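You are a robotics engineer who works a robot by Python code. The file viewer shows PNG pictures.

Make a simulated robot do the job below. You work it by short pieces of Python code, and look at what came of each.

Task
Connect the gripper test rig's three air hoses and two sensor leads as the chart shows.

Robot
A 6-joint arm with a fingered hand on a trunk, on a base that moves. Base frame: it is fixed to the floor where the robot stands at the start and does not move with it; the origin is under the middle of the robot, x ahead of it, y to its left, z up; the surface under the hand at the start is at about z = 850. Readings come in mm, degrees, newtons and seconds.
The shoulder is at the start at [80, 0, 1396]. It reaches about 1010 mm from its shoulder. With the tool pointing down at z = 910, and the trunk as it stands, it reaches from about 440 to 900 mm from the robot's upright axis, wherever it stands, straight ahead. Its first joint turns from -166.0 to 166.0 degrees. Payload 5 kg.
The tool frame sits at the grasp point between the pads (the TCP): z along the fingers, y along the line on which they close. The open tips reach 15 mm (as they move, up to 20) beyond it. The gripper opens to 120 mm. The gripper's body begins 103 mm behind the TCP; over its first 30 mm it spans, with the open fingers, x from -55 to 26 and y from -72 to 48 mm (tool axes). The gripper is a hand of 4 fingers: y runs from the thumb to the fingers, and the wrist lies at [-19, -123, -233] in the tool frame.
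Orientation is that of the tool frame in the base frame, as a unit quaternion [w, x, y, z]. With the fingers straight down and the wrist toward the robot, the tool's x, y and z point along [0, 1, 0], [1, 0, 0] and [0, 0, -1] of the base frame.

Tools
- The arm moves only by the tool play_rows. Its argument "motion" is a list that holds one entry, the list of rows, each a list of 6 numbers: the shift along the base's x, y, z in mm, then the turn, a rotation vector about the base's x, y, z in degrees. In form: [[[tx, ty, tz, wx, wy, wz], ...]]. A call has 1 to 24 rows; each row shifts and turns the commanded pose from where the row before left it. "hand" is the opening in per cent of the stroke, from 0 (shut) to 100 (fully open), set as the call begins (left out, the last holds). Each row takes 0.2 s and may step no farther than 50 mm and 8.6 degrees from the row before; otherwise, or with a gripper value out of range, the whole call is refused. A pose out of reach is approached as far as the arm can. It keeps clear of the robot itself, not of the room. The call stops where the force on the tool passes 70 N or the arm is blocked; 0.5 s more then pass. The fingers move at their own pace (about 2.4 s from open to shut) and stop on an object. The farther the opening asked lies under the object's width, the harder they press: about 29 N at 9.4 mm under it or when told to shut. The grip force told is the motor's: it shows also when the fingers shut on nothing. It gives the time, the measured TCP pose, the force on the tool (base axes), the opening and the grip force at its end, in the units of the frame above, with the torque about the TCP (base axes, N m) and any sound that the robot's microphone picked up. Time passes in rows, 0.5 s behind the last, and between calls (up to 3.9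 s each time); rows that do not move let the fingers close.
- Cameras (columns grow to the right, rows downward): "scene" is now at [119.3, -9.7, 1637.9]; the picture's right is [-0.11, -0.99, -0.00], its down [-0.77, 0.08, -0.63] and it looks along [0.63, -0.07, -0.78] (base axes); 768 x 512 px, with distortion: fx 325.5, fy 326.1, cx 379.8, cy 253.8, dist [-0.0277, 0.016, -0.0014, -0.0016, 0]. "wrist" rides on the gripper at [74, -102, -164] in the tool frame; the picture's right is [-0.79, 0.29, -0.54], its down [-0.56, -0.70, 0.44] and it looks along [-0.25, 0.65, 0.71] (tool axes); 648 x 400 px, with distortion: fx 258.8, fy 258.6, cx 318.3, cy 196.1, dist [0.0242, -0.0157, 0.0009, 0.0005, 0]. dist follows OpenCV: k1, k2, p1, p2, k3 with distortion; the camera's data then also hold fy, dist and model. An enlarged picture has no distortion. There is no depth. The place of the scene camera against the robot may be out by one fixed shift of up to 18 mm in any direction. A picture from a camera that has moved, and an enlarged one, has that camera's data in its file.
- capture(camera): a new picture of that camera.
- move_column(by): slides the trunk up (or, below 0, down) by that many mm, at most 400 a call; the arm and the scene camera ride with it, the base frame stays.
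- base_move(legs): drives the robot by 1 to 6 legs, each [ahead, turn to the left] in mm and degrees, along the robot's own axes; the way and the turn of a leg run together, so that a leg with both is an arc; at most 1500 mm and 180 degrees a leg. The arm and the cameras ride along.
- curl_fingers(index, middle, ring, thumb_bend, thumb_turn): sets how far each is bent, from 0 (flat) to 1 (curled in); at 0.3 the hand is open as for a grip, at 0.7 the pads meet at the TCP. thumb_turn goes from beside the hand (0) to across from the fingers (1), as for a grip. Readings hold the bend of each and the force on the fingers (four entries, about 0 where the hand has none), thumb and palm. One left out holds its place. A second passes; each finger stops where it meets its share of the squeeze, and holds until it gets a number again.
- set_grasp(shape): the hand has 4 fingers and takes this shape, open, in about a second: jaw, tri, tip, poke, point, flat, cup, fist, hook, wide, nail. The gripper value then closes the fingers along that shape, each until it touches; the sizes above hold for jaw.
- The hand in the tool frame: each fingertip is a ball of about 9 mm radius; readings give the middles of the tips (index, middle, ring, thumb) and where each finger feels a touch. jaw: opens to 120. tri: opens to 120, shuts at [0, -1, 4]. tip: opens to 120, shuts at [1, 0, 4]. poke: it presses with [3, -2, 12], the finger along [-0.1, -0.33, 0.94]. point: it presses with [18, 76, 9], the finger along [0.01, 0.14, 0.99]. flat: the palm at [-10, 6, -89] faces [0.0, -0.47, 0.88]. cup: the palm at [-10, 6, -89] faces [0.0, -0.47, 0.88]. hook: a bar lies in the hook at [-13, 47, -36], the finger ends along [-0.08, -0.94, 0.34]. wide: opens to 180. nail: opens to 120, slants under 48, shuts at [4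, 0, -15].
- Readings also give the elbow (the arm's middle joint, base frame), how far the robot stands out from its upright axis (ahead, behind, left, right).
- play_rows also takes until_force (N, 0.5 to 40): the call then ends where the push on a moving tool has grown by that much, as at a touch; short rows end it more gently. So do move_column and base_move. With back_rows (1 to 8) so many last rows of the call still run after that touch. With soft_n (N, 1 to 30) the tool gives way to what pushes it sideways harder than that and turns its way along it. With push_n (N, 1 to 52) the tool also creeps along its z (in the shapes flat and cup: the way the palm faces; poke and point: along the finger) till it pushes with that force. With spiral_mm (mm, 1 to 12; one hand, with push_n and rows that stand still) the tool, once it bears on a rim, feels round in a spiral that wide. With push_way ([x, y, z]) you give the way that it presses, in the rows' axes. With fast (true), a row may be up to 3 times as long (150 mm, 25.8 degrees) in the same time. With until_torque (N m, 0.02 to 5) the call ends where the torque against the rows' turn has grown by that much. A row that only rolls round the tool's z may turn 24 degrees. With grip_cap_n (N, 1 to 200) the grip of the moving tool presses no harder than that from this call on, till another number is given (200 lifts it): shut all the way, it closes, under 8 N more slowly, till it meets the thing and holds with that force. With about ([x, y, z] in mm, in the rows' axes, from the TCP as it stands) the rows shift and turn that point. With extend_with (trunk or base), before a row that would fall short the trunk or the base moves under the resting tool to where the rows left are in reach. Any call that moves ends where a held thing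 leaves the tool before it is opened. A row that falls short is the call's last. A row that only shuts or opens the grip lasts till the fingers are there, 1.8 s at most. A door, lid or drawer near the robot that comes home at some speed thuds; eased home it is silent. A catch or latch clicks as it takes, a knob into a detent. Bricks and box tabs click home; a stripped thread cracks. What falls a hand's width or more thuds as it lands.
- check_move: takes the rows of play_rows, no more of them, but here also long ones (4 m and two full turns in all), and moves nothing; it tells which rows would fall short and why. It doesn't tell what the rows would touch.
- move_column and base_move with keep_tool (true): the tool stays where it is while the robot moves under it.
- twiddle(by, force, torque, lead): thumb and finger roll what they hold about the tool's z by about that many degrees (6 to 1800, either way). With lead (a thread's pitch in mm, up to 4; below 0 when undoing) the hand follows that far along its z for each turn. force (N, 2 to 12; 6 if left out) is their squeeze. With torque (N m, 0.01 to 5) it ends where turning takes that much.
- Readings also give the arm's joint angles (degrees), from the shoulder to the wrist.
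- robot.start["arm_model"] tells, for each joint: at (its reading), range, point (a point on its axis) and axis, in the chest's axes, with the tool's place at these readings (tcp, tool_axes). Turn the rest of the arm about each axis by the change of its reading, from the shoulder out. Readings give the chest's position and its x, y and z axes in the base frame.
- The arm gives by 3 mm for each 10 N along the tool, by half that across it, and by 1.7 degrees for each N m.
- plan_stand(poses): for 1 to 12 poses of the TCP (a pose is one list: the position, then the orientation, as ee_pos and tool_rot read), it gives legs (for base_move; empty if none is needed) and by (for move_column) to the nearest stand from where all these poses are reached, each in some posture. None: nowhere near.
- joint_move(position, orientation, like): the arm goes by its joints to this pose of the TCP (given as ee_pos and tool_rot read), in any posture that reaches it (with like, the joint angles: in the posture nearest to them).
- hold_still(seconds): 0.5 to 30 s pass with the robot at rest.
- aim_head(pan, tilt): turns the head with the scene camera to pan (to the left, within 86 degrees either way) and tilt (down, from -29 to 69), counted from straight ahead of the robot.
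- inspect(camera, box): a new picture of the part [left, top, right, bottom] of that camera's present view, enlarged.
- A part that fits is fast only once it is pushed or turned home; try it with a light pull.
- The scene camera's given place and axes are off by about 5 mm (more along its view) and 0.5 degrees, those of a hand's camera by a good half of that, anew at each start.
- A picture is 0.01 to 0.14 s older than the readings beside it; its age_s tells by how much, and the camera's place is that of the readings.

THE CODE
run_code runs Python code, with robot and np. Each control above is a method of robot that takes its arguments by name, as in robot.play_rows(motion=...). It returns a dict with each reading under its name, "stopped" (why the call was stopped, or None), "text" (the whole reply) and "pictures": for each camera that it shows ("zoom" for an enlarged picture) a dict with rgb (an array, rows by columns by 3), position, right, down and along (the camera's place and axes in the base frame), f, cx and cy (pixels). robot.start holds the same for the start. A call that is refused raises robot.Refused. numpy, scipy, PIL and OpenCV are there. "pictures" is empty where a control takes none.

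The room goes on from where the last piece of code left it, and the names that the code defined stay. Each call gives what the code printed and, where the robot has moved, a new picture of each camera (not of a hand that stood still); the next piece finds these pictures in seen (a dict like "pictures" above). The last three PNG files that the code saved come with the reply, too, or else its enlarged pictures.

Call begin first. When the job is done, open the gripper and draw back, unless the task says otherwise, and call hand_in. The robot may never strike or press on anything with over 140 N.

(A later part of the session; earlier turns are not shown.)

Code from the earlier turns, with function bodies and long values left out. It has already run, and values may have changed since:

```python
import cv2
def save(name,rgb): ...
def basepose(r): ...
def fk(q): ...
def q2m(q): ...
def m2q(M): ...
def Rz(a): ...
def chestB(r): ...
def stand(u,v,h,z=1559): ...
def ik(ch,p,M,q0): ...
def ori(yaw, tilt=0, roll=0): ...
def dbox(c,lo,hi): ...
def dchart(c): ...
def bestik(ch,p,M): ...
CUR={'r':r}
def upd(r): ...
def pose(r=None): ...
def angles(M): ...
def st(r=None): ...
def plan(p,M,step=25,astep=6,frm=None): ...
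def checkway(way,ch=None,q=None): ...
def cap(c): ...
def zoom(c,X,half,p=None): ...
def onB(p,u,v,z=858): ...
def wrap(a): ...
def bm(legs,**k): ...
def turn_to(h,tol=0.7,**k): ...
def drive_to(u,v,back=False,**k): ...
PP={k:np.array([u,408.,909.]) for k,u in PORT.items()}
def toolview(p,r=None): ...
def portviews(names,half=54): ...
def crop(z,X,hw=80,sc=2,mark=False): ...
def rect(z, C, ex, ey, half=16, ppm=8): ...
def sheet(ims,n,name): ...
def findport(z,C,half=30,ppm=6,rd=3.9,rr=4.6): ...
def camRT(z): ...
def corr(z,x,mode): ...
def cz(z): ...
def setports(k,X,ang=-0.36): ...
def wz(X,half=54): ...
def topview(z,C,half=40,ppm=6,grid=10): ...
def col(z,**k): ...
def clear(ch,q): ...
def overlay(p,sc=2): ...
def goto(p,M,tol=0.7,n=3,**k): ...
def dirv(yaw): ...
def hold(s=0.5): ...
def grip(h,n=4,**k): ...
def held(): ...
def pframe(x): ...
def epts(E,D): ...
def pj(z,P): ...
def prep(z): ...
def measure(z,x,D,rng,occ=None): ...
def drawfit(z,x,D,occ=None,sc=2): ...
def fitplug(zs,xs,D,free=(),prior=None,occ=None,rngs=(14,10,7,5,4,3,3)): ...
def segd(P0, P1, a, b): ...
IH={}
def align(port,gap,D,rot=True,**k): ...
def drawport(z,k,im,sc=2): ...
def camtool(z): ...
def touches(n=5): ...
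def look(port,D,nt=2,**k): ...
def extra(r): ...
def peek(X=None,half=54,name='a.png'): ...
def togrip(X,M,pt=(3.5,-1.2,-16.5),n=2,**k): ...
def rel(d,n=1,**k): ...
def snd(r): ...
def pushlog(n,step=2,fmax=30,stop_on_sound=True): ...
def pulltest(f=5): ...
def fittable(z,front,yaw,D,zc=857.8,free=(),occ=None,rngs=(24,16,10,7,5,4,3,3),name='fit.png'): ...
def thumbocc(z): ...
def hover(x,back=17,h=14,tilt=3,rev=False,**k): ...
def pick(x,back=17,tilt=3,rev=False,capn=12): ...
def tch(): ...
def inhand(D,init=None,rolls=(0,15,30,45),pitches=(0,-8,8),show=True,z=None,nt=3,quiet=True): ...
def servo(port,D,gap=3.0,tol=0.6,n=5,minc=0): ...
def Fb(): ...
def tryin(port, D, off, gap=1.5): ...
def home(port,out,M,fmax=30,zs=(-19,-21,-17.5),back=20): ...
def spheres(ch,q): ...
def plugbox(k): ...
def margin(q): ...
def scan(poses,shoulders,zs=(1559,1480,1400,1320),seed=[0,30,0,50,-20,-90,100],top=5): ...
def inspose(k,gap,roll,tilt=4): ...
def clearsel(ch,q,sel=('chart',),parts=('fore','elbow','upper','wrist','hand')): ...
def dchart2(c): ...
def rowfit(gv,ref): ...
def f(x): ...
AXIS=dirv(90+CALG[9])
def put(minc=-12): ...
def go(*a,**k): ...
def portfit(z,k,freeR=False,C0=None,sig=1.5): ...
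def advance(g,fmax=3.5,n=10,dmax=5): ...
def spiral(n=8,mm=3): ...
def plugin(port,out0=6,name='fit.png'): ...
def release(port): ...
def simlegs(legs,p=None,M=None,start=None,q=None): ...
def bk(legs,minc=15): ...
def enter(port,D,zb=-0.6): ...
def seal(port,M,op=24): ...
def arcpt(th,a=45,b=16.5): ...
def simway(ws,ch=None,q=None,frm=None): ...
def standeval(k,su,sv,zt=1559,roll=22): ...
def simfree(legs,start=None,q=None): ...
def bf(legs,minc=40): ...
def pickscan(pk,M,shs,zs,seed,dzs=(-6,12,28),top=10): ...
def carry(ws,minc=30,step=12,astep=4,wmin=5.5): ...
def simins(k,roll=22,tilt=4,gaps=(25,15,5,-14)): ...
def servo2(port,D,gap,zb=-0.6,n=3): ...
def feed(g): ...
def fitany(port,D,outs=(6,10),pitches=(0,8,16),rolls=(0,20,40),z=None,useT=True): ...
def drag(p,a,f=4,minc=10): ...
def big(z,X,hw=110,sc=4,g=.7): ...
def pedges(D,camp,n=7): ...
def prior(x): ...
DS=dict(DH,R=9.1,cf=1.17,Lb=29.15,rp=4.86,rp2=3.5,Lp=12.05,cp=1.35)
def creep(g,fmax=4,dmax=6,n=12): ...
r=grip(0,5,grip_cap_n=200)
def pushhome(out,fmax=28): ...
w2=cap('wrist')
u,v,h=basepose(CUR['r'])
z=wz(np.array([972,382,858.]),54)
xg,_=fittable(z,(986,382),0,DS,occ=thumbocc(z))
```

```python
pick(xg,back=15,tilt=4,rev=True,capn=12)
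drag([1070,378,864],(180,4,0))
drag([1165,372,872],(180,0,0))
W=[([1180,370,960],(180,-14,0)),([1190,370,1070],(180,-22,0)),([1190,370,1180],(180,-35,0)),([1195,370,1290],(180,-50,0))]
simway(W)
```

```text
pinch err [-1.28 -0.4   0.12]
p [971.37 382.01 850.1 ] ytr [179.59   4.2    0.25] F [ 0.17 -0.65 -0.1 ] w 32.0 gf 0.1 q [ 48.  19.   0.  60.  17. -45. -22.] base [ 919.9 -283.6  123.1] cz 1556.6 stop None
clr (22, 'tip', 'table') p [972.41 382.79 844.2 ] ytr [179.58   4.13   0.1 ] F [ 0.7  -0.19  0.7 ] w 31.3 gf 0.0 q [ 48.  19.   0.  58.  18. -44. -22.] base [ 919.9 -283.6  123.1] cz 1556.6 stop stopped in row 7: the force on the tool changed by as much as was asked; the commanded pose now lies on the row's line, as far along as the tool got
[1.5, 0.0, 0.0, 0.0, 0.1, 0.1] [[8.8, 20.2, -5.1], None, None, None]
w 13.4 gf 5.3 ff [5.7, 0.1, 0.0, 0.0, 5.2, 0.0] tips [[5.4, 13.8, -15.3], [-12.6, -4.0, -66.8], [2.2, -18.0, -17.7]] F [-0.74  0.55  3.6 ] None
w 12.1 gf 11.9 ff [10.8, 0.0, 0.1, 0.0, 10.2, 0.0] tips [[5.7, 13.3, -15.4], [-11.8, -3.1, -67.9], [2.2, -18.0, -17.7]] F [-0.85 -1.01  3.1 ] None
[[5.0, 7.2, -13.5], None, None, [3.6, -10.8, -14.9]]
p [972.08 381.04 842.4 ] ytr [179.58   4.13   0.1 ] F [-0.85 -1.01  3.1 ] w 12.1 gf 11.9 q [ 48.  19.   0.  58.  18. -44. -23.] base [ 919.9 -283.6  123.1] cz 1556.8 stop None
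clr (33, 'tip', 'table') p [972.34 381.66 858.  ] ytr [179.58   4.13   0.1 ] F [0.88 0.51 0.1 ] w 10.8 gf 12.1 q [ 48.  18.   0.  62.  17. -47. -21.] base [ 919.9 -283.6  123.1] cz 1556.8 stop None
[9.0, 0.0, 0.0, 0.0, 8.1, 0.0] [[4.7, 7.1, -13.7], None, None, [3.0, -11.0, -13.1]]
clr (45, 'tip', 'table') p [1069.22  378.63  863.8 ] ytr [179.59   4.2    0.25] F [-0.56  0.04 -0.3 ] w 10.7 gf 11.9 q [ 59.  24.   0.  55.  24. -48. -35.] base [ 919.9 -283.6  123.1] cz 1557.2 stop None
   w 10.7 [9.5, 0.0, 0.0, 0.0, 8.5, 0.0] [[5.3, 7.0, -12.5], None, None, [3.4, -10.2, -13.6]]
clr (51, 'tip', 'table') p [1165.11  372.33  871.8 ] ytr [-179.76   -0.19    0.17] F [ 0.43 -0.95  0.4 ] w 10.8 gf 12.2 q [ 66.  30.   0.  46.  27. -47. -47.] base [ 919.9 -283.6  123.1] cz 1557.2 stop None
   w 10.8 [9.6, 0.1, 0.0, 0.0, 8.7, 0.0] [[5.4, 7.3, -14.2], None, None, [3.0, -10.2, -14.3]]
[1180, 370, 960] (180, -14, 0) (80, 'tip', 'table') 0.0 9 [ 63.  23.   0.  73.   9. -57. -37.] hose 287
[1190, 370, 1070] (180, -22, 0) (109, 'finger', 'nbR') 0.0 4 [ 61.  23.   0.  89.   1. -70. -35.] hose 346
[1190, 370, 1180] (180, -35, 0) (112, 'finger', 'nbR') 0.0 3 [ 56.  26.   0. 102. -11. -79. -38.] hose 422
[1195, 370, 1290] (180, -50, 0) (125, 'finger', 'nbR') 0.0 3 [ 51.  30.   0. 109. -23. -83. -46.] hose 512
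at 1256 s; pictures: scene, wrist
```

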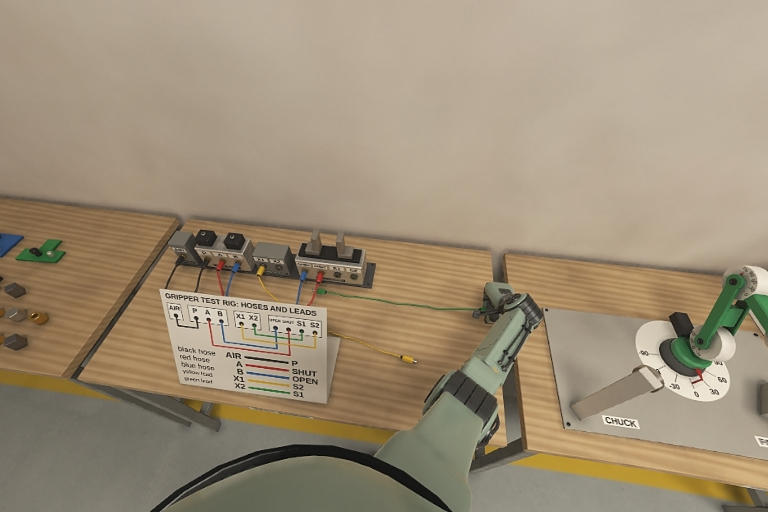

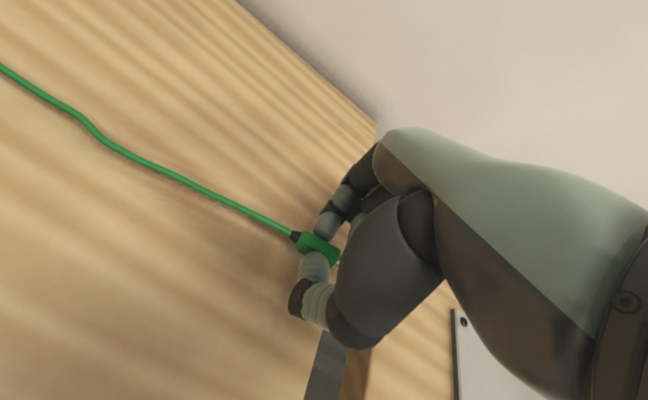

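```python
for p,a in W: drag(p,a,minc=25)
s=cap('scene');s2=zoom('scene',np.array([880,330,858.]),90);save('a.png',s2['rgb'])
W2=[([1180,340,1180],(168,-38,0)),([1160,290,1060],(138,-22,5)),([1125,230,955],(105,-8,5)),([1085,195,880],(85,3,0)),([1085,195,850],(85,4,0))]
simway(W2);
```

```text
clr (68, 'tip', 'table') p [1179.88  368.52  959.9 ] ytr [-179.94  -13.73   -0.37] F [ 0.08 -0.86  0.5 ] w 10.7 gf 12.0 q [ 63.  22.   0.  73.  10. -57. -37.] base [ 919.9 -283.6  123.1] cz 1557.2 stop None
   w 10.7 [9.7, 0.1, 0.0, 0.0, 8.8, 0.1] [[3.6, 7.1, -14.0], None, None, [2.4, -10.6, -14.3]]
clr (109, 'finger', 'nbR') p [1190.7   370.28 1070.6 ] ytr [179.99 -22.15   0.29] F [ 0.14 -0.01 -0.6 ] w 10.5 gf 12.1 q [ 61.  23.   0.  89.   1. -71. -35.] base [ 919.9 -283.6  123.1] cz 1557.2 stop None
   w 10.5 [9.3, 0.1, 0.0, 0.0, 8.8, 0.1] [[4.4, 7.5, -13.5], None, None, [3.1, -10.0, -14.2]]
clr (110, 'finger', 'nbR') p [1189.39  370.86 1178.7 ] ytr [-179.9   -35.02   -0.08] F [-0.04  0.5   0.  ] w 10.4 gf 12.2 q [ 56.  25.   0. 102. -11. -79. -38.] base [ 919.9 -283.6  123.1] cz 1557.2 stop None
   w 10.4 [9.3, 0.1, 0.0, 0.0, 8.7, 0.0] [[5.4, 6.9, -14.7], None, None, [1.8, -10.7, -14.3]]
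clr (125, 'finger', 'nbR') p [1193.53  370.23 1290.3 ] ytr [-179.96  -50.22    0.11] F [-0.92 -0.01 -0.7 ] w 10.4 gf 12.1 q [ 51.  30.   0. 109. -24. -83. -46.] base [ 919.9 -283.6  123.1] cz 1557.2 stop None
   w 10.4 [9.5, 0.0, 0.1, 0.0, 8.7, 0.0] [[4.3, 7.3, -14.6], None, None, [3.0, -10.6, -13.7]]
[1180, 340, 1180] (168, -38, 0) (131, 'finger', 'nbR') 0.0 4 [ 51.  23.   0. 104. -25. -83. -27.] hose 403
[1160, 290, 1060] (138, -22, 5) (121, 'palm', 'nbR') 0.0 6 [ 52.  21.   0.  94. -29. -89.   9.] hose 276
[1125, 230, 955] (105, -8, 5) (122, 'palm', 'nbR') 0.0 6 [ 52.  11.   0.  91. -30. -89.  51.] hose 154
[1085, 195, 880] (85, 3, 0) (66, 'tip', 'table') 0.0 9 [ 45.   3.   0.  86. -37. -83.  87.] hose 73
[1085, 195, 850] (85, 4, 0) (36, 'tip', 'table') 0.0 3 [ 45.   3.   0.  81. -37. -78.  90.] hose 70
at 1276 s; pictures: scene, wrist, a.png
```

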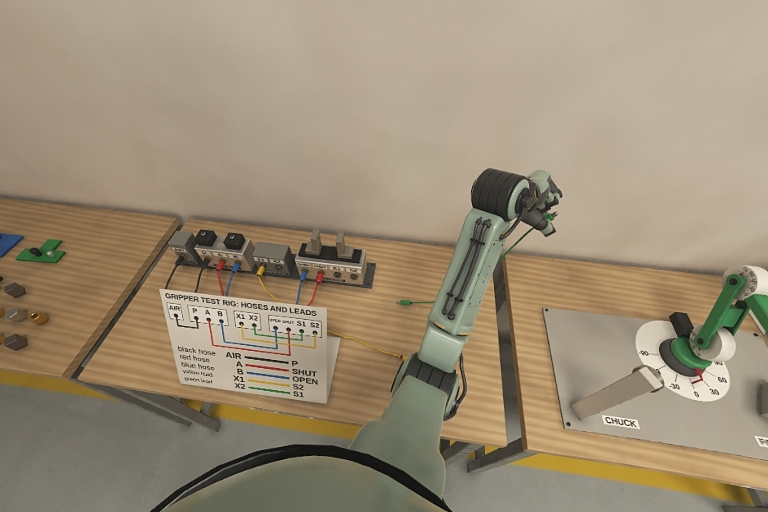

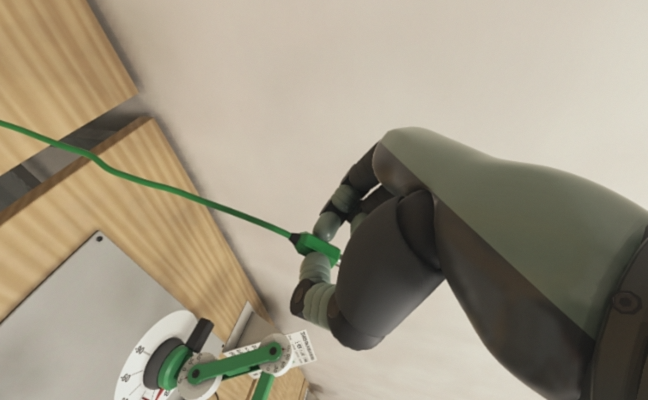

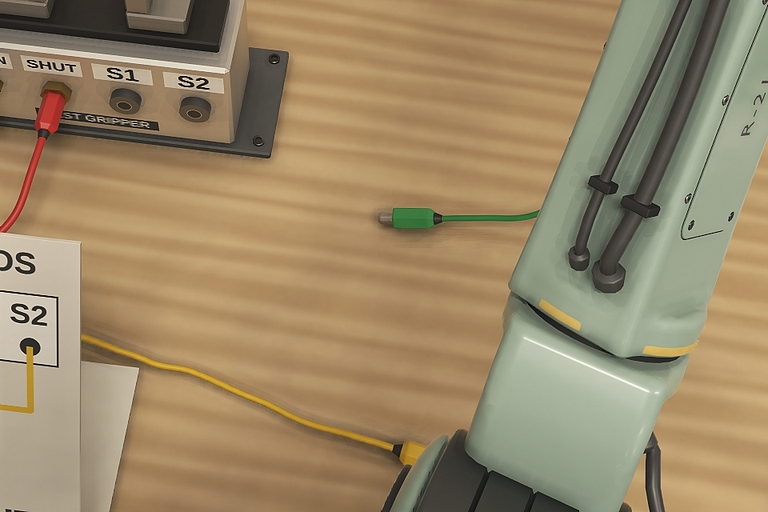

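```python
carry(W2[:4],minc=25,step=14,astep=5,wmin=4.5)
go(p=[1085,200,866],M=ori(85,4,0),minc=10,step=8)
put()
go(p=[1020,290,1020],M=ori(130,10,5),minc=20)
go(p=[945,368,910],M=ori(180,5,0),minc=20)
z=wz(np.array([905,365,858.]),54)
save('a.png',topview(z,np.array([905,365,858.]),50,7))
```

```text
clr (131, 'finger', 'nbR') p [1184.08  338.83 1181.7 ] ytr [167.83 -37.84  -0.08] F [-0.28  0.02  0.3 ] w 10.4 gf 11.4 q [ 52.  23.   0. 105. -25. -83. -27.] base [ 919.9 -283.6  123.1] cz 1557.2 stop None
   w 10.4 [9.5, 0.0, 0.1, 0.0, 8.7, 0.0] [[4.6, 7.9, -13.2], None, None, [3.0, -10.0, -13.5]]
clr (121, 'palm', 'nbR') p [1158.83  289.48 1058.6 ] ytr [138.17 -22.18   4.92] F [-0.03 -0.42 -0.7 ] w 10.4 gf 12.0 q [ 52.  20.   0.  94. -29. -89.   9.] base [ 919.9 -283.6  123.1] cz 1557.2 stop None
   w 10.4 [9.3, 0.0, 0.1, 0.1, 8.7, 0.0] [[3.6, 7.3, -14.2], None, None, [3.2, -9.9, -14.2]]
clr (123, 'palm', 'nbR') p [1124.86  229.3   956.  ] ytr [104.97  -8.01   4.72] F [-0.05  0.36  0.  ] w 10.0 gf 11.5 q [ 51.  11.   0.  91. -31. -89.  51.] base [ 919.9 -283.6  123.1] cz 1557.2 stop None
   w 10.0 [9.1, 0.1, 0.0, 0.0, 8.6, 0.1] [[5.3, 6.5, -14.3], None, None, [2.9, -9.9, -15.1]]
clr (66, 'tip', 'table') p [1084.49  195.56  878.7 ] ytr [85.05  3.22  0.31] F [-0.67 -0.45  0.7 ] w 10.0 gf 12.3 q [ 45.   3.   0.  86. -36. -83.  86.] base [ 919.9 -283.6  123.1] cz 1557.1 stop None
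   w 10.0 [9.1, 0.1, 0.1, 0.0, 8.5, 0.0] [[5.2, 7.6, -13.6], None, None, [3.1, -10.2, -13.9]]
clr (52, 'tip', 'table') p [1085.19  199.62  866.2 ] ytr [85.15  3.85  0.05] F [ 0.17 -0.65 -0.7 ] w 10.0 gf 12.2 q [ 45.   4.   0.  84. -37. -80.  88.] base [ 919.9 -283.6  123.1] cz 1556.8 stop None
clr (22, 'tip', 'table') p [1084.04  199.42  845.2 ] ytr [85.15  3.85  0.05] F [ 0.13 -0.15  1.5 ] w 10.2 gf 11.8 q [ 45.   4.   0.  79. -37. -78.  91.] base [ 919.9 -283.6  123.1] cz 1556.8 stop stopped in row 12: the force on the tool changed by as much as was asked; the commanded pose now lies on the row's line, as far along as the tool got
w 31.8 gf 0.0 ff [0.0, 0.1, 0.0, 0.0, 0.1, 0.0] tips [[3.5, 25.0, -14.9], [-12.2, -4.7, -55.5], [2.8, -26.0, -16.4]] F [-0.6  -0.53 -0.4 ] None
clr (40, 'tip', 'table') p [1085.48  199.75  891.2 ] ytr [85.25  3.74  0.09] F [ 0.7  -0.19  0.5 ] w 31.8 gf 0.1 q [ 45.   3.   0.  88. -36. -84.  86.] base [ 919.9 -283.6  123.1] cz 1556.8 stop None
clr (93, 'tip', 'table') p [1017.53  291.78 1017.  ] ytr [129.76  10.17   4.85] F [ 0.01 -0.92  0.7 ] w 31.8 gf 0.1 q [ 47.   6.   0. 107. -12. -81.  38.] base [ 919.9 -283.6  123.1] cz 1556.8 stop None
clr (96, 'tip', 'table') p [944.77 365.64 911.6 ] ytr [179.93   4.83  -0.14] F [-0.49  0.1  -0.4 ] w 31.8 gf 0.0 q [ 46.  13.   0.  78.  14. -57. -16.] base [ 919.9 -283.6  123.1] cz 1556.8 stop None
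at 1297 s; pictures: scene, wrist, a.png
```

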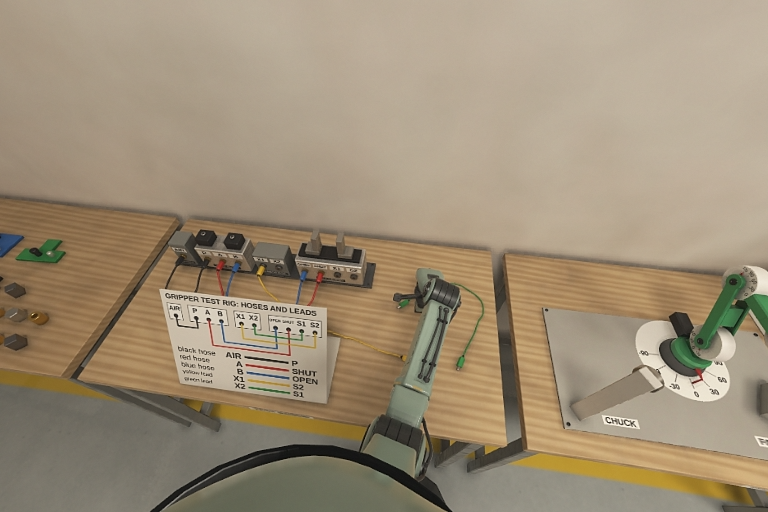

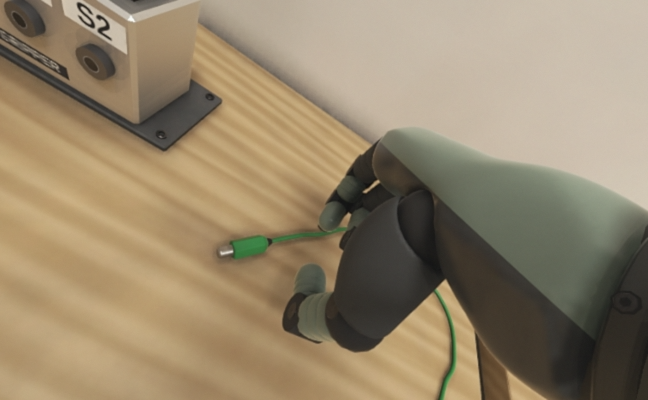

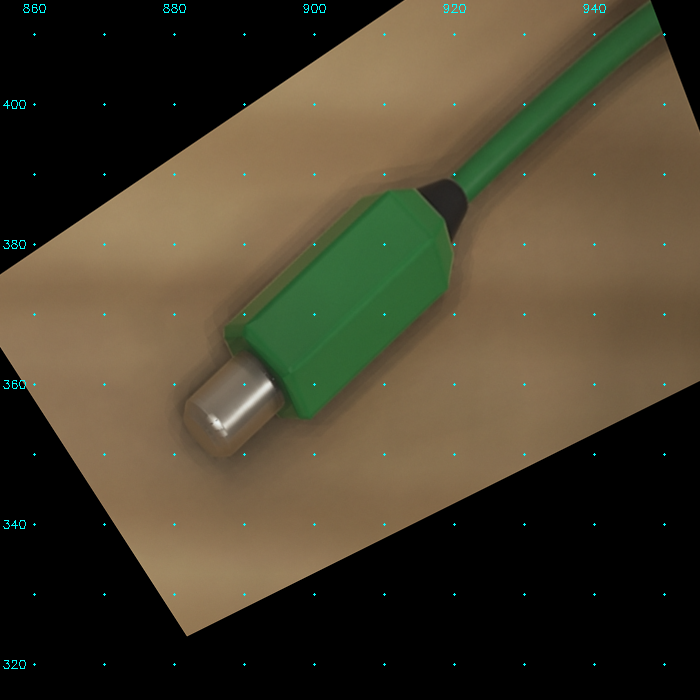

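```python
xg,_=fittable(z,(893,361),222,DS,occ=thumbocc(z),name=None)
hover(xg,back=18,h=22,tilt=4,n=1)
z=wz(np.r_[xg[:2],858]-10*dirv(xg[3]),54)
xg2,_=fittable(z,xg[:2],xg[3],DS,occ=thumbocc(z),name='a.png')
assert np.linalg.norm(xg2[:2]-xg[:2])<5
pick(xg2,back=18,tilt=4,capn=12)
x=inhand(DS,quiet=False)
def simins(k,roll=22,tilt=4,gaps=(25,15,5,-14),ch=None):
    ch=ch or chestB(CUR['r']);q=np.array(CUR['r']['joint angles']);q[3]=50;q[4:]=[-17,-82,100];q[1]=30
    for g in gaps:
        p,M=inspose(k,g,roll,tilt);q,e=ik(ch,p,M,q);print(g,'err %.1f'%e,'chart',clearsel(ch,q),clear(ch,q),q.round())
simins('S1',tilt=2);simins('S1',tilt=6)
```

```text
table fit [892.35 361.03 857.63 223.58   0.59   2.49] score 90
pinch err [-0.53 -0.37  1.26]
p [906.45 376.61 864.8 ] ytr [-136.51    4.24    0.03] F [-0.02 -0.28 -0.2 ] w 31.8 gf 0.2 q [ 48.  29.   0.  47.  37. -63. -71.] base [ 919.9 -283.6  123.1] cz 1556.8 stop None
table fit [892.55 360.91 857.57 223.68   0.42  -0.43] score 72
pinch err [0.04 0.21 1.33]
p [905.88 377.57 849.2 ] ytr [-136.52    4.01   -0.31] F [-0.33 -0.69  0.7 ] w 31.8 gf 0.0 q [ 48.  30.   0.  42.  39. -60. -74.] base [ 919.9 -283.6  123.1] cz 1556.8 stop None
clr (21, 'tip', 'table') p [905.77 375.88 843.1 ] ytr [-136.52    4.01   -0.31] F [-0.77 -0.94  0.3 ] w 31.7 gf 0.0 q [ 48.  30.   0.  40.  40. -58. -75.] base [ 919.9 -283.6  123.1] cz 1556.8 stop stopped in row 6: the force on the tool changed by as much as was asked; the commanded pose now lies on the row's line, as far along as the tool got
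[0.1, 0.0, 0.1, 0.1, 0.6, 0.1] [None, None, None, [-1.4, -17.8, -5.9]]
w 14.4 gf 4.8 ff [4.9, 0.0, 0.0, 0.0, 4.3, 0.1] tips [[5.1, 14.6, -16.2], [-11.0, -3.4, -66.3], [2.9, -17.8, -16.0]] F [ 0.42 -0.03  2.7 ] None
w 12.1 gf 12.6 ff [11.4, 0.1, 0.1, 0.0, 10.6, 0.0] tips [[4.9, 12.3, -14.4], [-10.9, -3.1, -68.8], [2.9, -17.8, -16.0]] F [-0.45 -0.4   3.6 ] None
[[4.0, 8.3, -13.7], None, None, [3.1, -11.3, -13.8]]
p [904.85 376.01 844.1 ] ytr [-136.52    4.01   -0.31] F [-0.45 -0.4   3.6 ] w 12.1 gf 12.6 q [ 48.  30.   0.  40.  40. -58. -75.] base [ 919.9 -283.6  123.1] cz 1556.8 stop None
clr (34, 'tip', 'table') p [906.54 375.76 857.7 ] ytr [-136.52    4.01   -0.31] F [ 0.67 -0.61 -0.5 ] w 11.3 gf 11.8 q [ 48.  29.   0.  45.  38. -61. -72.] base [ 919.9 -283.6  123.1] cz 1556.8 stop None
[9.5, 0.0, 0.0, 0.0, 8.5, 0.0] [[4.3, 6.1, -14.2], None, None, [3.2, -11.1, -12.7]]
  score 96 [ 892.72  359.57  869.61 -133.26    0.14   -4.6 ] tool [ 20.43  -2.75 -11.59] touchmid [  3.53  -1.85 -13.58] prior [-0.09 -0.89 -2.09]
  score 95 [ 892.72  359.59  869.58 -133.26    0.14   55.39] tool [ 20.41  -2.73 -11.56] touchmid [  3.53  -1.85 -13.58] prior [-0.13 -0.91 -2.09]
  score 95 [ 892.72  359.57  869.62 -133.26    0.14   55.4 ] tool [ 20.43  -2.75 -11.6 ] touchmid [  3.53  -1.85 -13.58] prior [-0.08 -0.88 -2.09]
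25 err 0.0 chart 12 (12, 'fore', 'chart') [ 10.  34.   0.  50. -14. -88. 115.]
15 err 0.0 chart 19 (14, 'finger', 'plugSHUT') [ 11.  36.   0.  46. -14. -86. 115.]
5 err 0.0 chart 26 (11, 'finger', 'plugSHUT') [ 11.  38.   0.  41. -15. -84. 115.]
-14 err 0.0 chart 46 (7, 'palm', 'grip') [ 12.  44.   0.  30. -15. -79. 116.]
25 err 0.0 chart 4 (4, 'fore', 'chart') [ 10.  31.   0.  53. -16. -86. 118.]
15 err 0.0 chart 8 (8, 'fore', 'chart') [ 10.  33.   0.  50. -16. -85. 118.]
5 err 0.0 chart 14 (9, 'finger', 'plugSHUT') [ 10.  35.   0.  46. -16. -83. 118.]
-14 err 0.0 chart 29 (9, 'finger', 'plugSHUT') [ 11.  40.   0.  37. -16. -79. 119.]
at 1311 s; pictures: scene, wrist, a.png, fit.png
```

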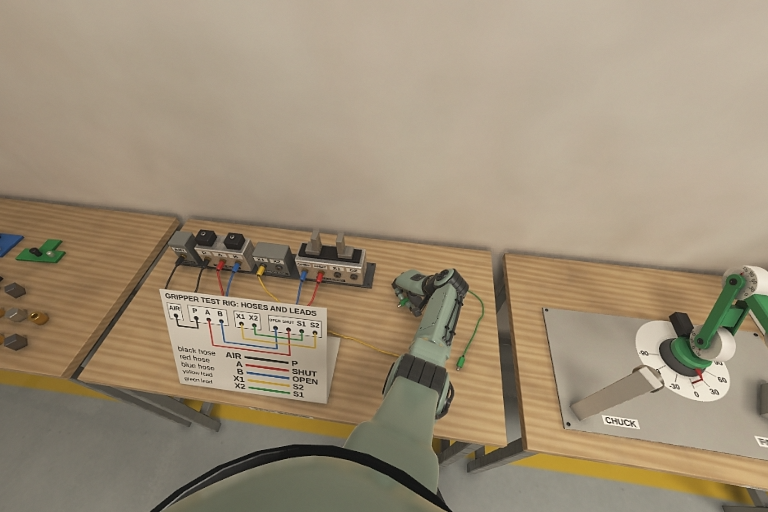

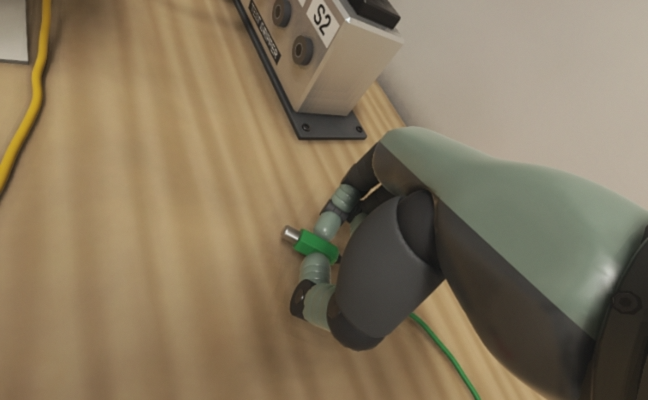

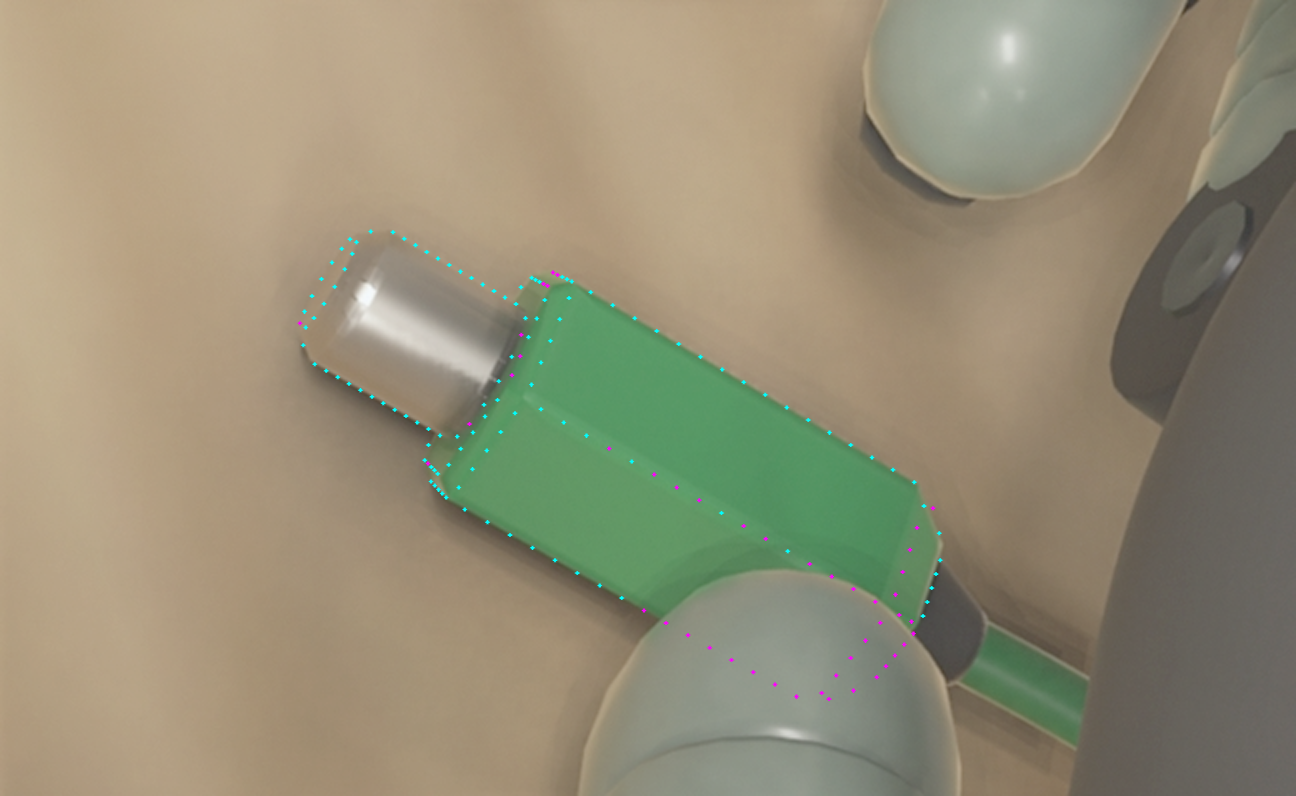

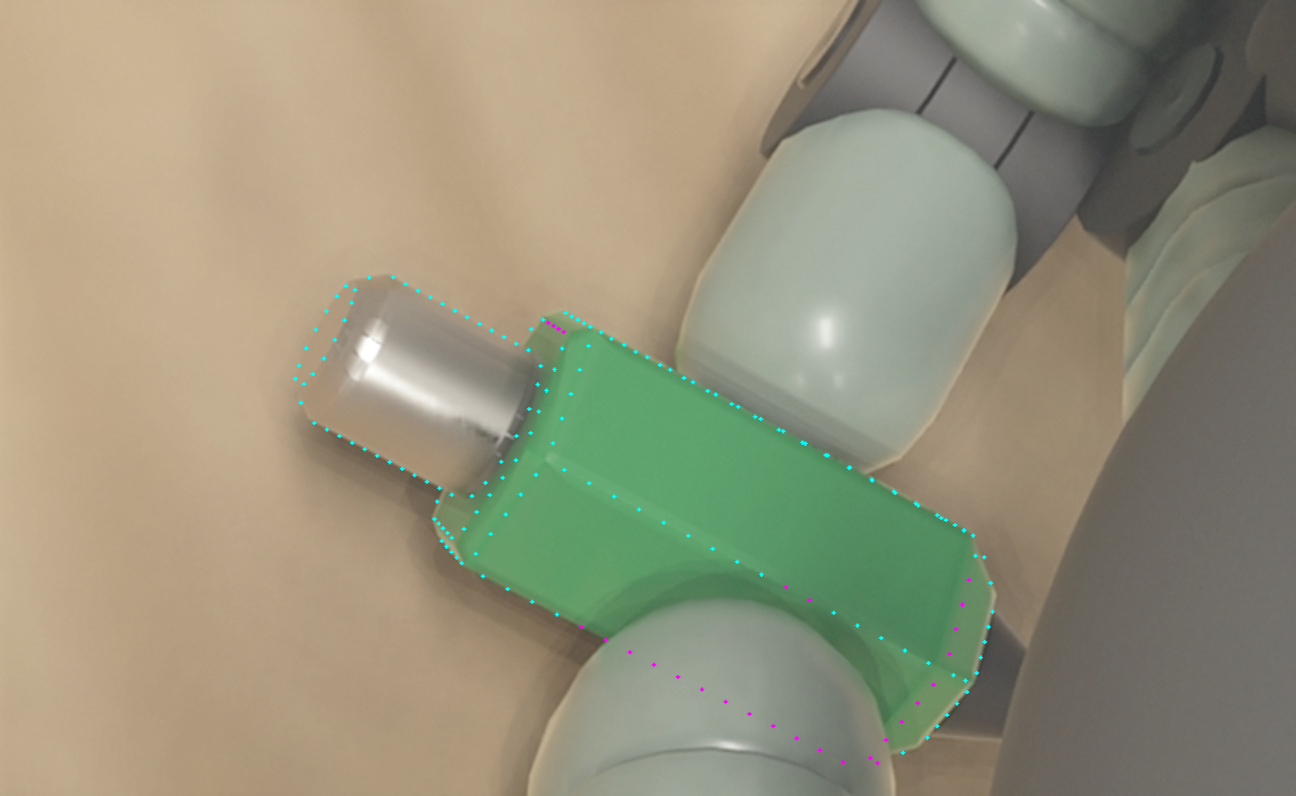

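```python
PP['S1']=np.array([677.6,415.3,910.9]);PP['S2']=np.array([732.6,415.2,910.9])
pX,MX=inspose('S1',20,22)
W3=[([880,350,930],(190,6,5)),([810,335,1000],(140,8,15)),([715,345,1000],(100,8,21)),(pX+[0,0,40],(90,4,22))]
simway(W3)
carry(W3,minc=12,wmin=4.5)
x=inhand(DS,quiet=False,pitches=(0,4,8,-4),rolls=(0,12,24,36,48),nt=5);print(IH['rel'][0],IH['rel'][1][:,0].round(3))
save('b.png',big(IH['z'],IH['x'][:3]))
```

```text
[880, 350, 930] (190, 6, 5) (55, 'tip', 'table') 0.0 10 [ 41.  14.   0.  82.  15. -67. -18.] hose 293
[810, 335, 1000] (140, 8, 15) (81, 'finger', 'grip') 0.0 8 [ 25.  15.   0.  94. -12. -90.  49.] hose 353
[715, 345, 1000] (100, 8, 21) (54, 'fore', 'chart') 0.0 7 [  13.   24.    0.   82.  -17. -102.  100.] hose 431
[674.23 360.25 936.54] (90, 4, 22) (29, 'fore', 'chart') 0.0 7 [ 10.  32.   0.  58. -15. -93. 114.] hose 456
clr (51, 'tip', 'table') p [877.81 349.82 930.9 ] ytr [-170.2     5.65    4.93] F [0.09 0.35 0.3 ] w 11.2 gf 12.1 q [ 40.  14.   0.  82.  15. -67. -17.] base [ 919.9 -283.6  123.1] cz 1556.8 stop None
   w 11.2 [9.4, 0.0, 0.0, 0.0, 8.6, 0.1] [[4.1, 7.7, -14.4], None, None, [2.9, -9.5, -12.7]]
clr (81, 'finger', 'grip') p [809.77 335.84 997.9 ] ytr [140.25   8.33  14.96] F [ 0.5   0.04 -0.4 ] w 11.2 gf 12.2 q [ 25.  15.   0.  94. -12. -89.  49.] base [ 919.9 -283.6  123.1] cz 1556.9 stop None
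   w 11.2 [9.4, 0.0, 0.0, 0.1, 8.4, 0.0] [[3.3, 6.9, -14.5], None, None, [3.1, -9.8, -14.5]]
clr (54, 'fore', 'chart') p [ 717.44  345.51 1003.3 ] ytr [100.08   7.82  21.24] F [ 0.56 -0.04 -0.5 ] w 11.4 gf 12.4 q [  13.   24.    0.   82.  -17. -102.   99.] base [ 919.9 -283.6  123.1] cz 1556.9 stop None
   w 11.4 [9.5, 0.0, 0.0, 0.0, 8.5, 0.0] [[4.7, 7.4, -13.5], None, None, [2.1, -10.4, -13.3]]
clr (29, 'fore', 'chart') p [671.14 360.14 934.8 ] ytr [89.84  4.1  21.84] F [-0.5  -0.04  0.3 ] w 11.4 gf 11.9 q [ 10.  32.   0.  58. -15. -93. 115.] base [ 919.9 -283.6  123.1] cz 1557.6 stop None
   w 11.4 [9.6, 0.0, 0.0, 0.0, 8.4, 0.1] [[3.4, 6.7, -14.9], None, None, [3.3, -8.9, -14.2]]
  score 75 [674.98 379.   946.66  91.03   1.69  71.29] tool [ 20.82  -2.61 -10.82] touchmid [  3.98  -1.38 -14.27] prior [ 1.74 -2.58 -1.21]
  score 75 [674.98 378.98 946.61  91.05   1.64  71.28] tool [ 20.8   -2.59 -10.78] touchmid [  3.98  -1.38 -14.27] prior [ 1.68 -2.6  -1.21]
  score 75 [674.99 378.97 946.58  91.     1.64  71.31] tool [ 20.8   -2.57 -10.76] touchmid [  3.98  -1.38 -14.27] prior [ 1.68 -2.63 -1.17]
[ 20.82  -2.61 -10.82] [ 1.   -0.03  0.05]
at 1324 s; pictures: scene, wrist, fit.png, b.png
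```

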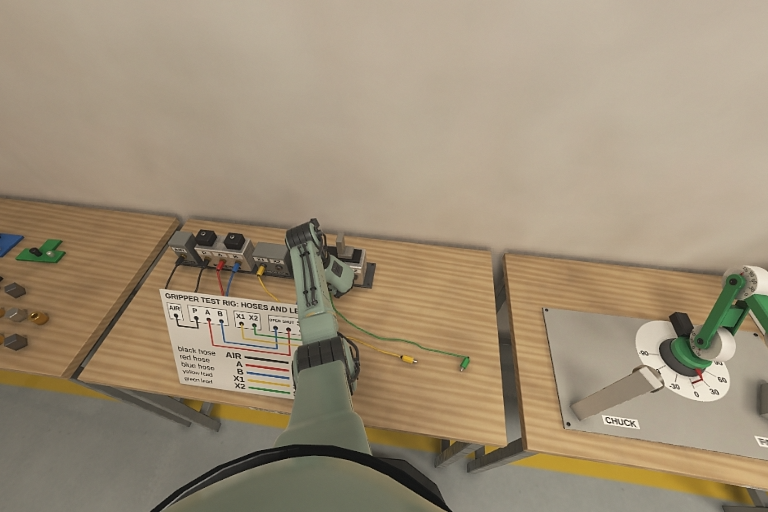

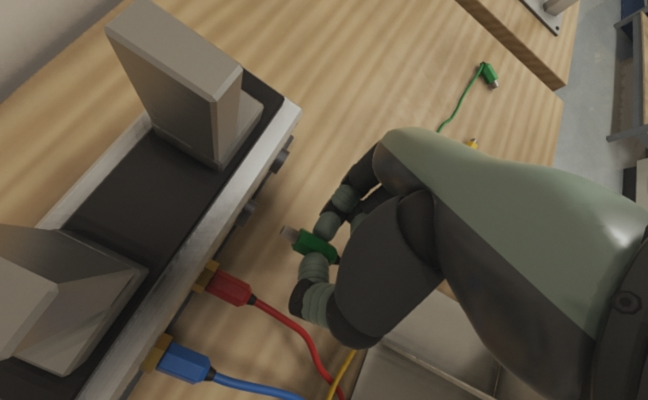

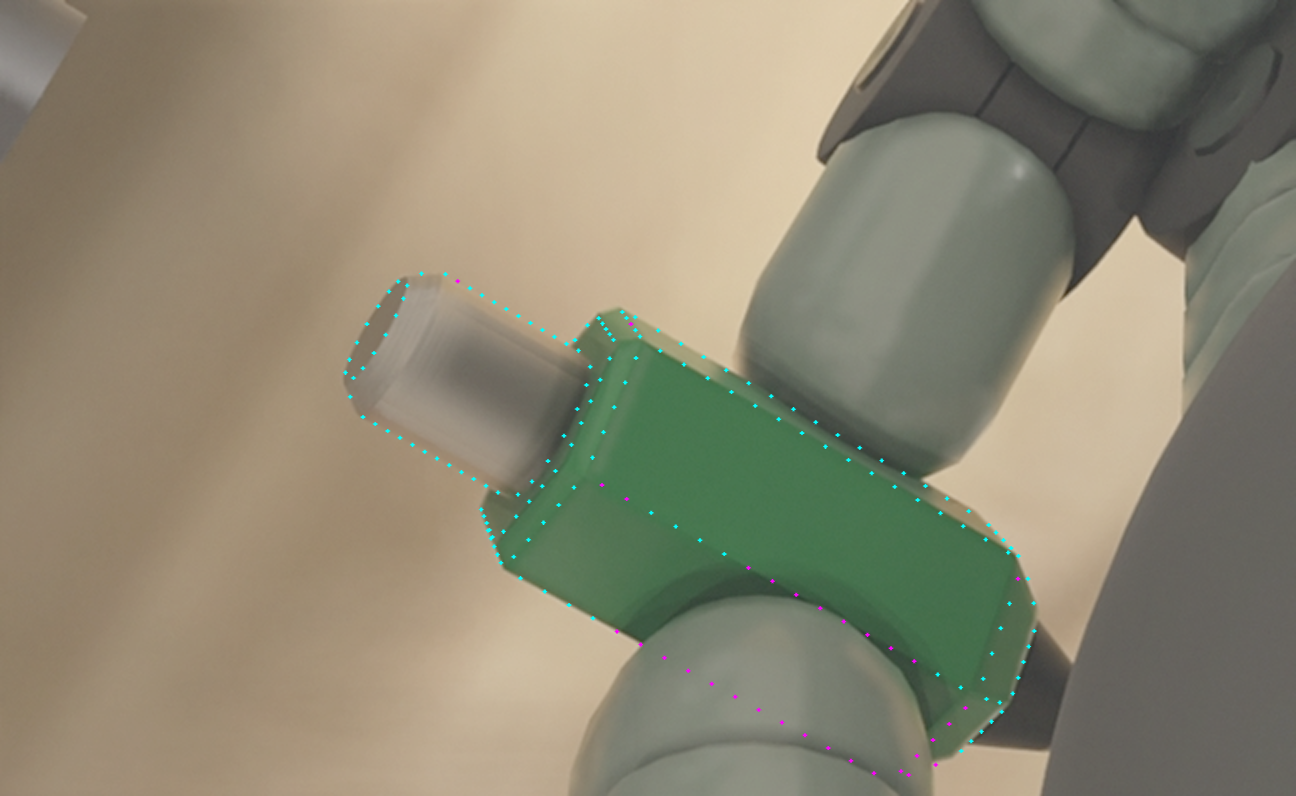

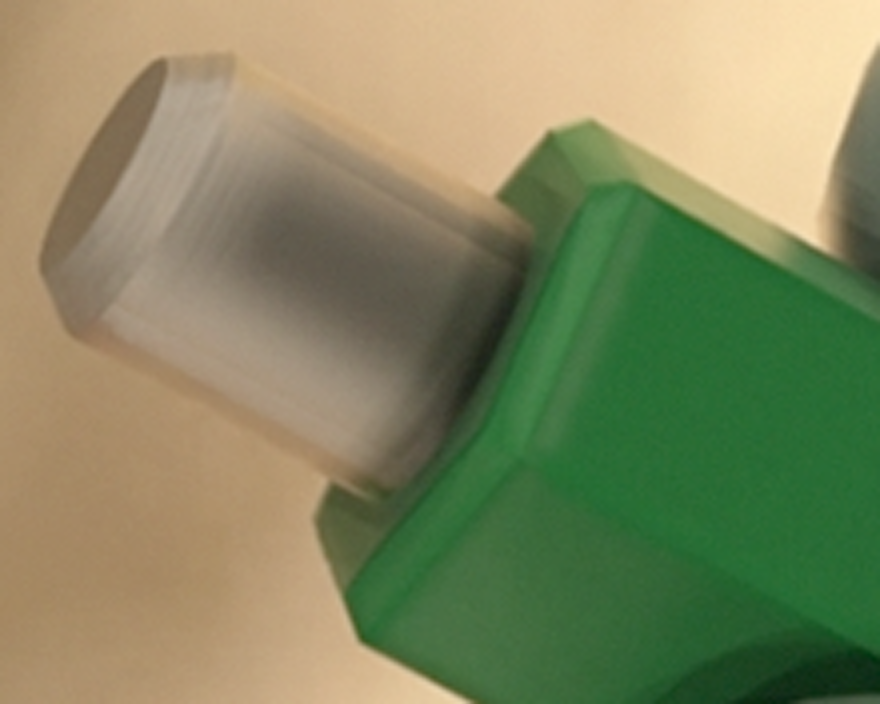

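```python
align('S1',20,DS)
e=look('S1',DS);print('chart',clearsel(chestB(CUR['r']),CUR['r']['joint angles']))
```

```text
clr (12, 'finger', 'plugSHUT') p [673.95 363.92 901.1 ] ytr [87.79  2.06 22.22] F [ 0.36  0.05 -0.6 ] w 10.6 gf 11.7 q [ 10.  36.   0.  46. -14. -87. 117.] base [ 919.9 -283.6  123.1] cz 1556.9 stop None
  score 73 [677.72 383.45 912.31  89.63  -0.15  72.59] tool [ 20.85  -2.58 -10.83] touchmid [  3.8   -1.33 -14.68] prior [ 1.97 -2.95 -1.04]
ERR [  1.01 -19.39   1.68] yaw 89.6 pitch -0.2 port shift [-0.77 -0.41 -0.3 ] R 11.85 w 10.5
chart 19
at 1326 s; pictures: scene, wrist, fit.png
```

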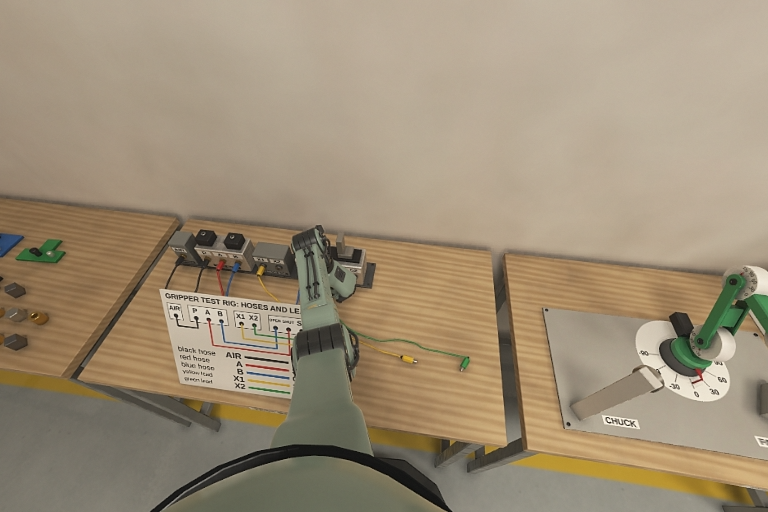

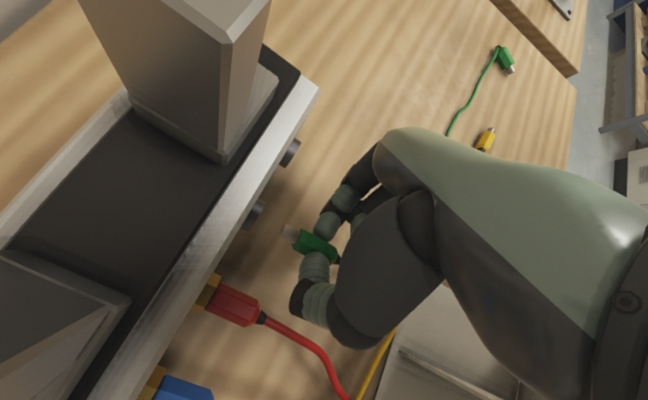

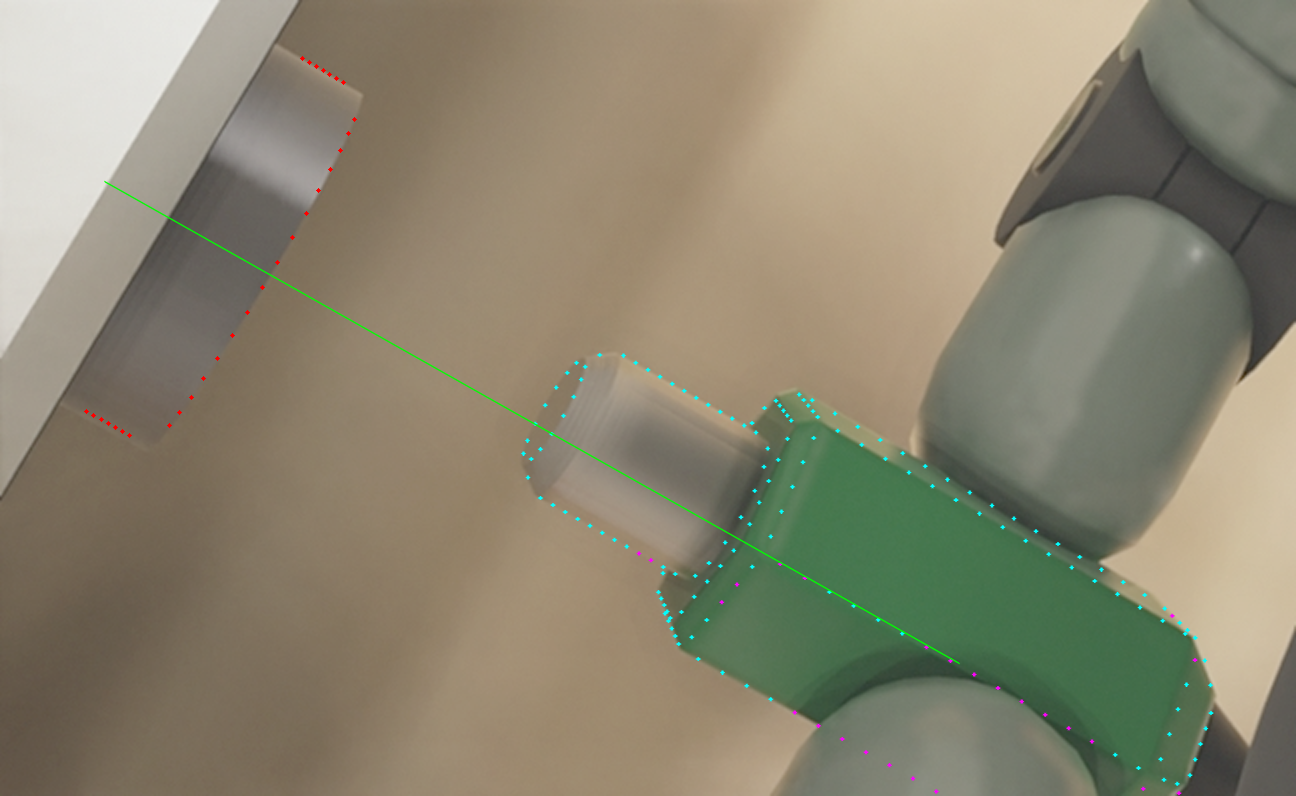

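```python
PP['S1']=np.array([676.9,414.9,910.6])
def absservo(port,D,gap,zb=-0.2,n=3):
    for i in range(n+1):
        p,M=pose();z=wz(p+M@np.array([28,-1,-10.]),54);x=inhand(D,init=IH['rel'],z=z,nt=2);e=IH['tip']-PP[port];e=e-AXIS*(e@AXIS)+np.array([0,e@AXIS,0]);print('err',e)
        d=np.array([-e[0],0,zb-e[2]])
        if i==n or (np.linalg.norm(d)<0.9 and e[1]>-gap-2): break
        go(d=d+AXIS*max(0,-gap-e[1]),step=5,minc=-2,quiet=True)
    return e
e=absservo('S1',DS,5)
dp=creep(-e[1]);tch()
x=fitany('S1',DS,outs=(7,10),pitches=(0,5),rolls=(10,30,50));st()
```

```text
score 76 [677.86 383.02 912.64  90.19   0.1   73.41] tool [ 20.77  -2.64 -11.18] touchmid [  4.17  -1.52 -14.28] prior [ 1.23 -2.22 -1.43]
err [  0.96 -19.83   2.06]
  score 80 [678.55 397.84 911.13  90.3   -0.02  73.28] tool [ 20.83  -2.78 -11.32] touchmid [  4.22  -2.02 -14.72] prior [ 0.26 -2.52 -1.49]
err [ 1.59 -5.01  0.52]
  score 76 [676.4  398.   908.87  90.26  -0.1   73.57] tool [ 20.79  -2.62 -11.18] touchmid [  4.08  -1.33 -14.65] prior [ 1.62 -2.54 -1.47]
err [-0.55 -4.85 -1.75]
  score 77 [677.67 395.4  910.95  90.21  -0.25  73.62] tool [ 20.74  -2.62 -11.07] touchmid [  4.25  -1.4  -14.3 ] prior [ 1.5  -2.29 -1.41]
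err [ 0.74 -7.45  0.3 ]
  depth -2.1 lat [0.28 0.3 ] F [-0.5 -1.1 -1.1] []
  depth -0.8 lat [-0.48 -0.8 ] F [ 0.   -3.19 -0.9 ] []
  depth -2.4 lat [ 0.48 -1.7 ] F [-0.04 -4.82 -1.7 ] []
   w 10.2 [9.8, 0.1, 0.0, 0.0, 8.9, 0.0] [[4.2, 7.0, -14.4], None, None, [2.9, -10.3, -14.6]]
score 52 [676.57 403.11 909.56  91.73  -1.15  74.67] face-port [ -0.33 -11.79  -1.04] tip-port [-0.7   0.25 -1.28] tool [ 19.89  -3.19 -10.74]
score 51 [676.55 403.1  909.6   91.77  -1.04  14.43] face-port [ -0.35 -11.8   -1.  ] tip-port [-0.72  0.24 -1.22] tool [ 19.88  -3.22 -10.77]
score 51 [676.66 402.89 909.04  91.7   -1.45  74.14] face-port [ -0.24 -12.01  -1.56] tip-port [-0.6   0.03 -1.87] tool [ 19.66  -2.9  -10.3 ]
p [674.21 382.76 897.6 ] ytr [87.82  2.23 22.02] F [ 0.1  -5.89 -1.6 ] w 10.2 gf 12.3 q [ 11.  41.   0.  35. -14. -81. 118.] base [ 919.9 -283.6  123.1] cz 1556.9 stop None
at 1339 s; pictures: scene, wrist, fit.png
```

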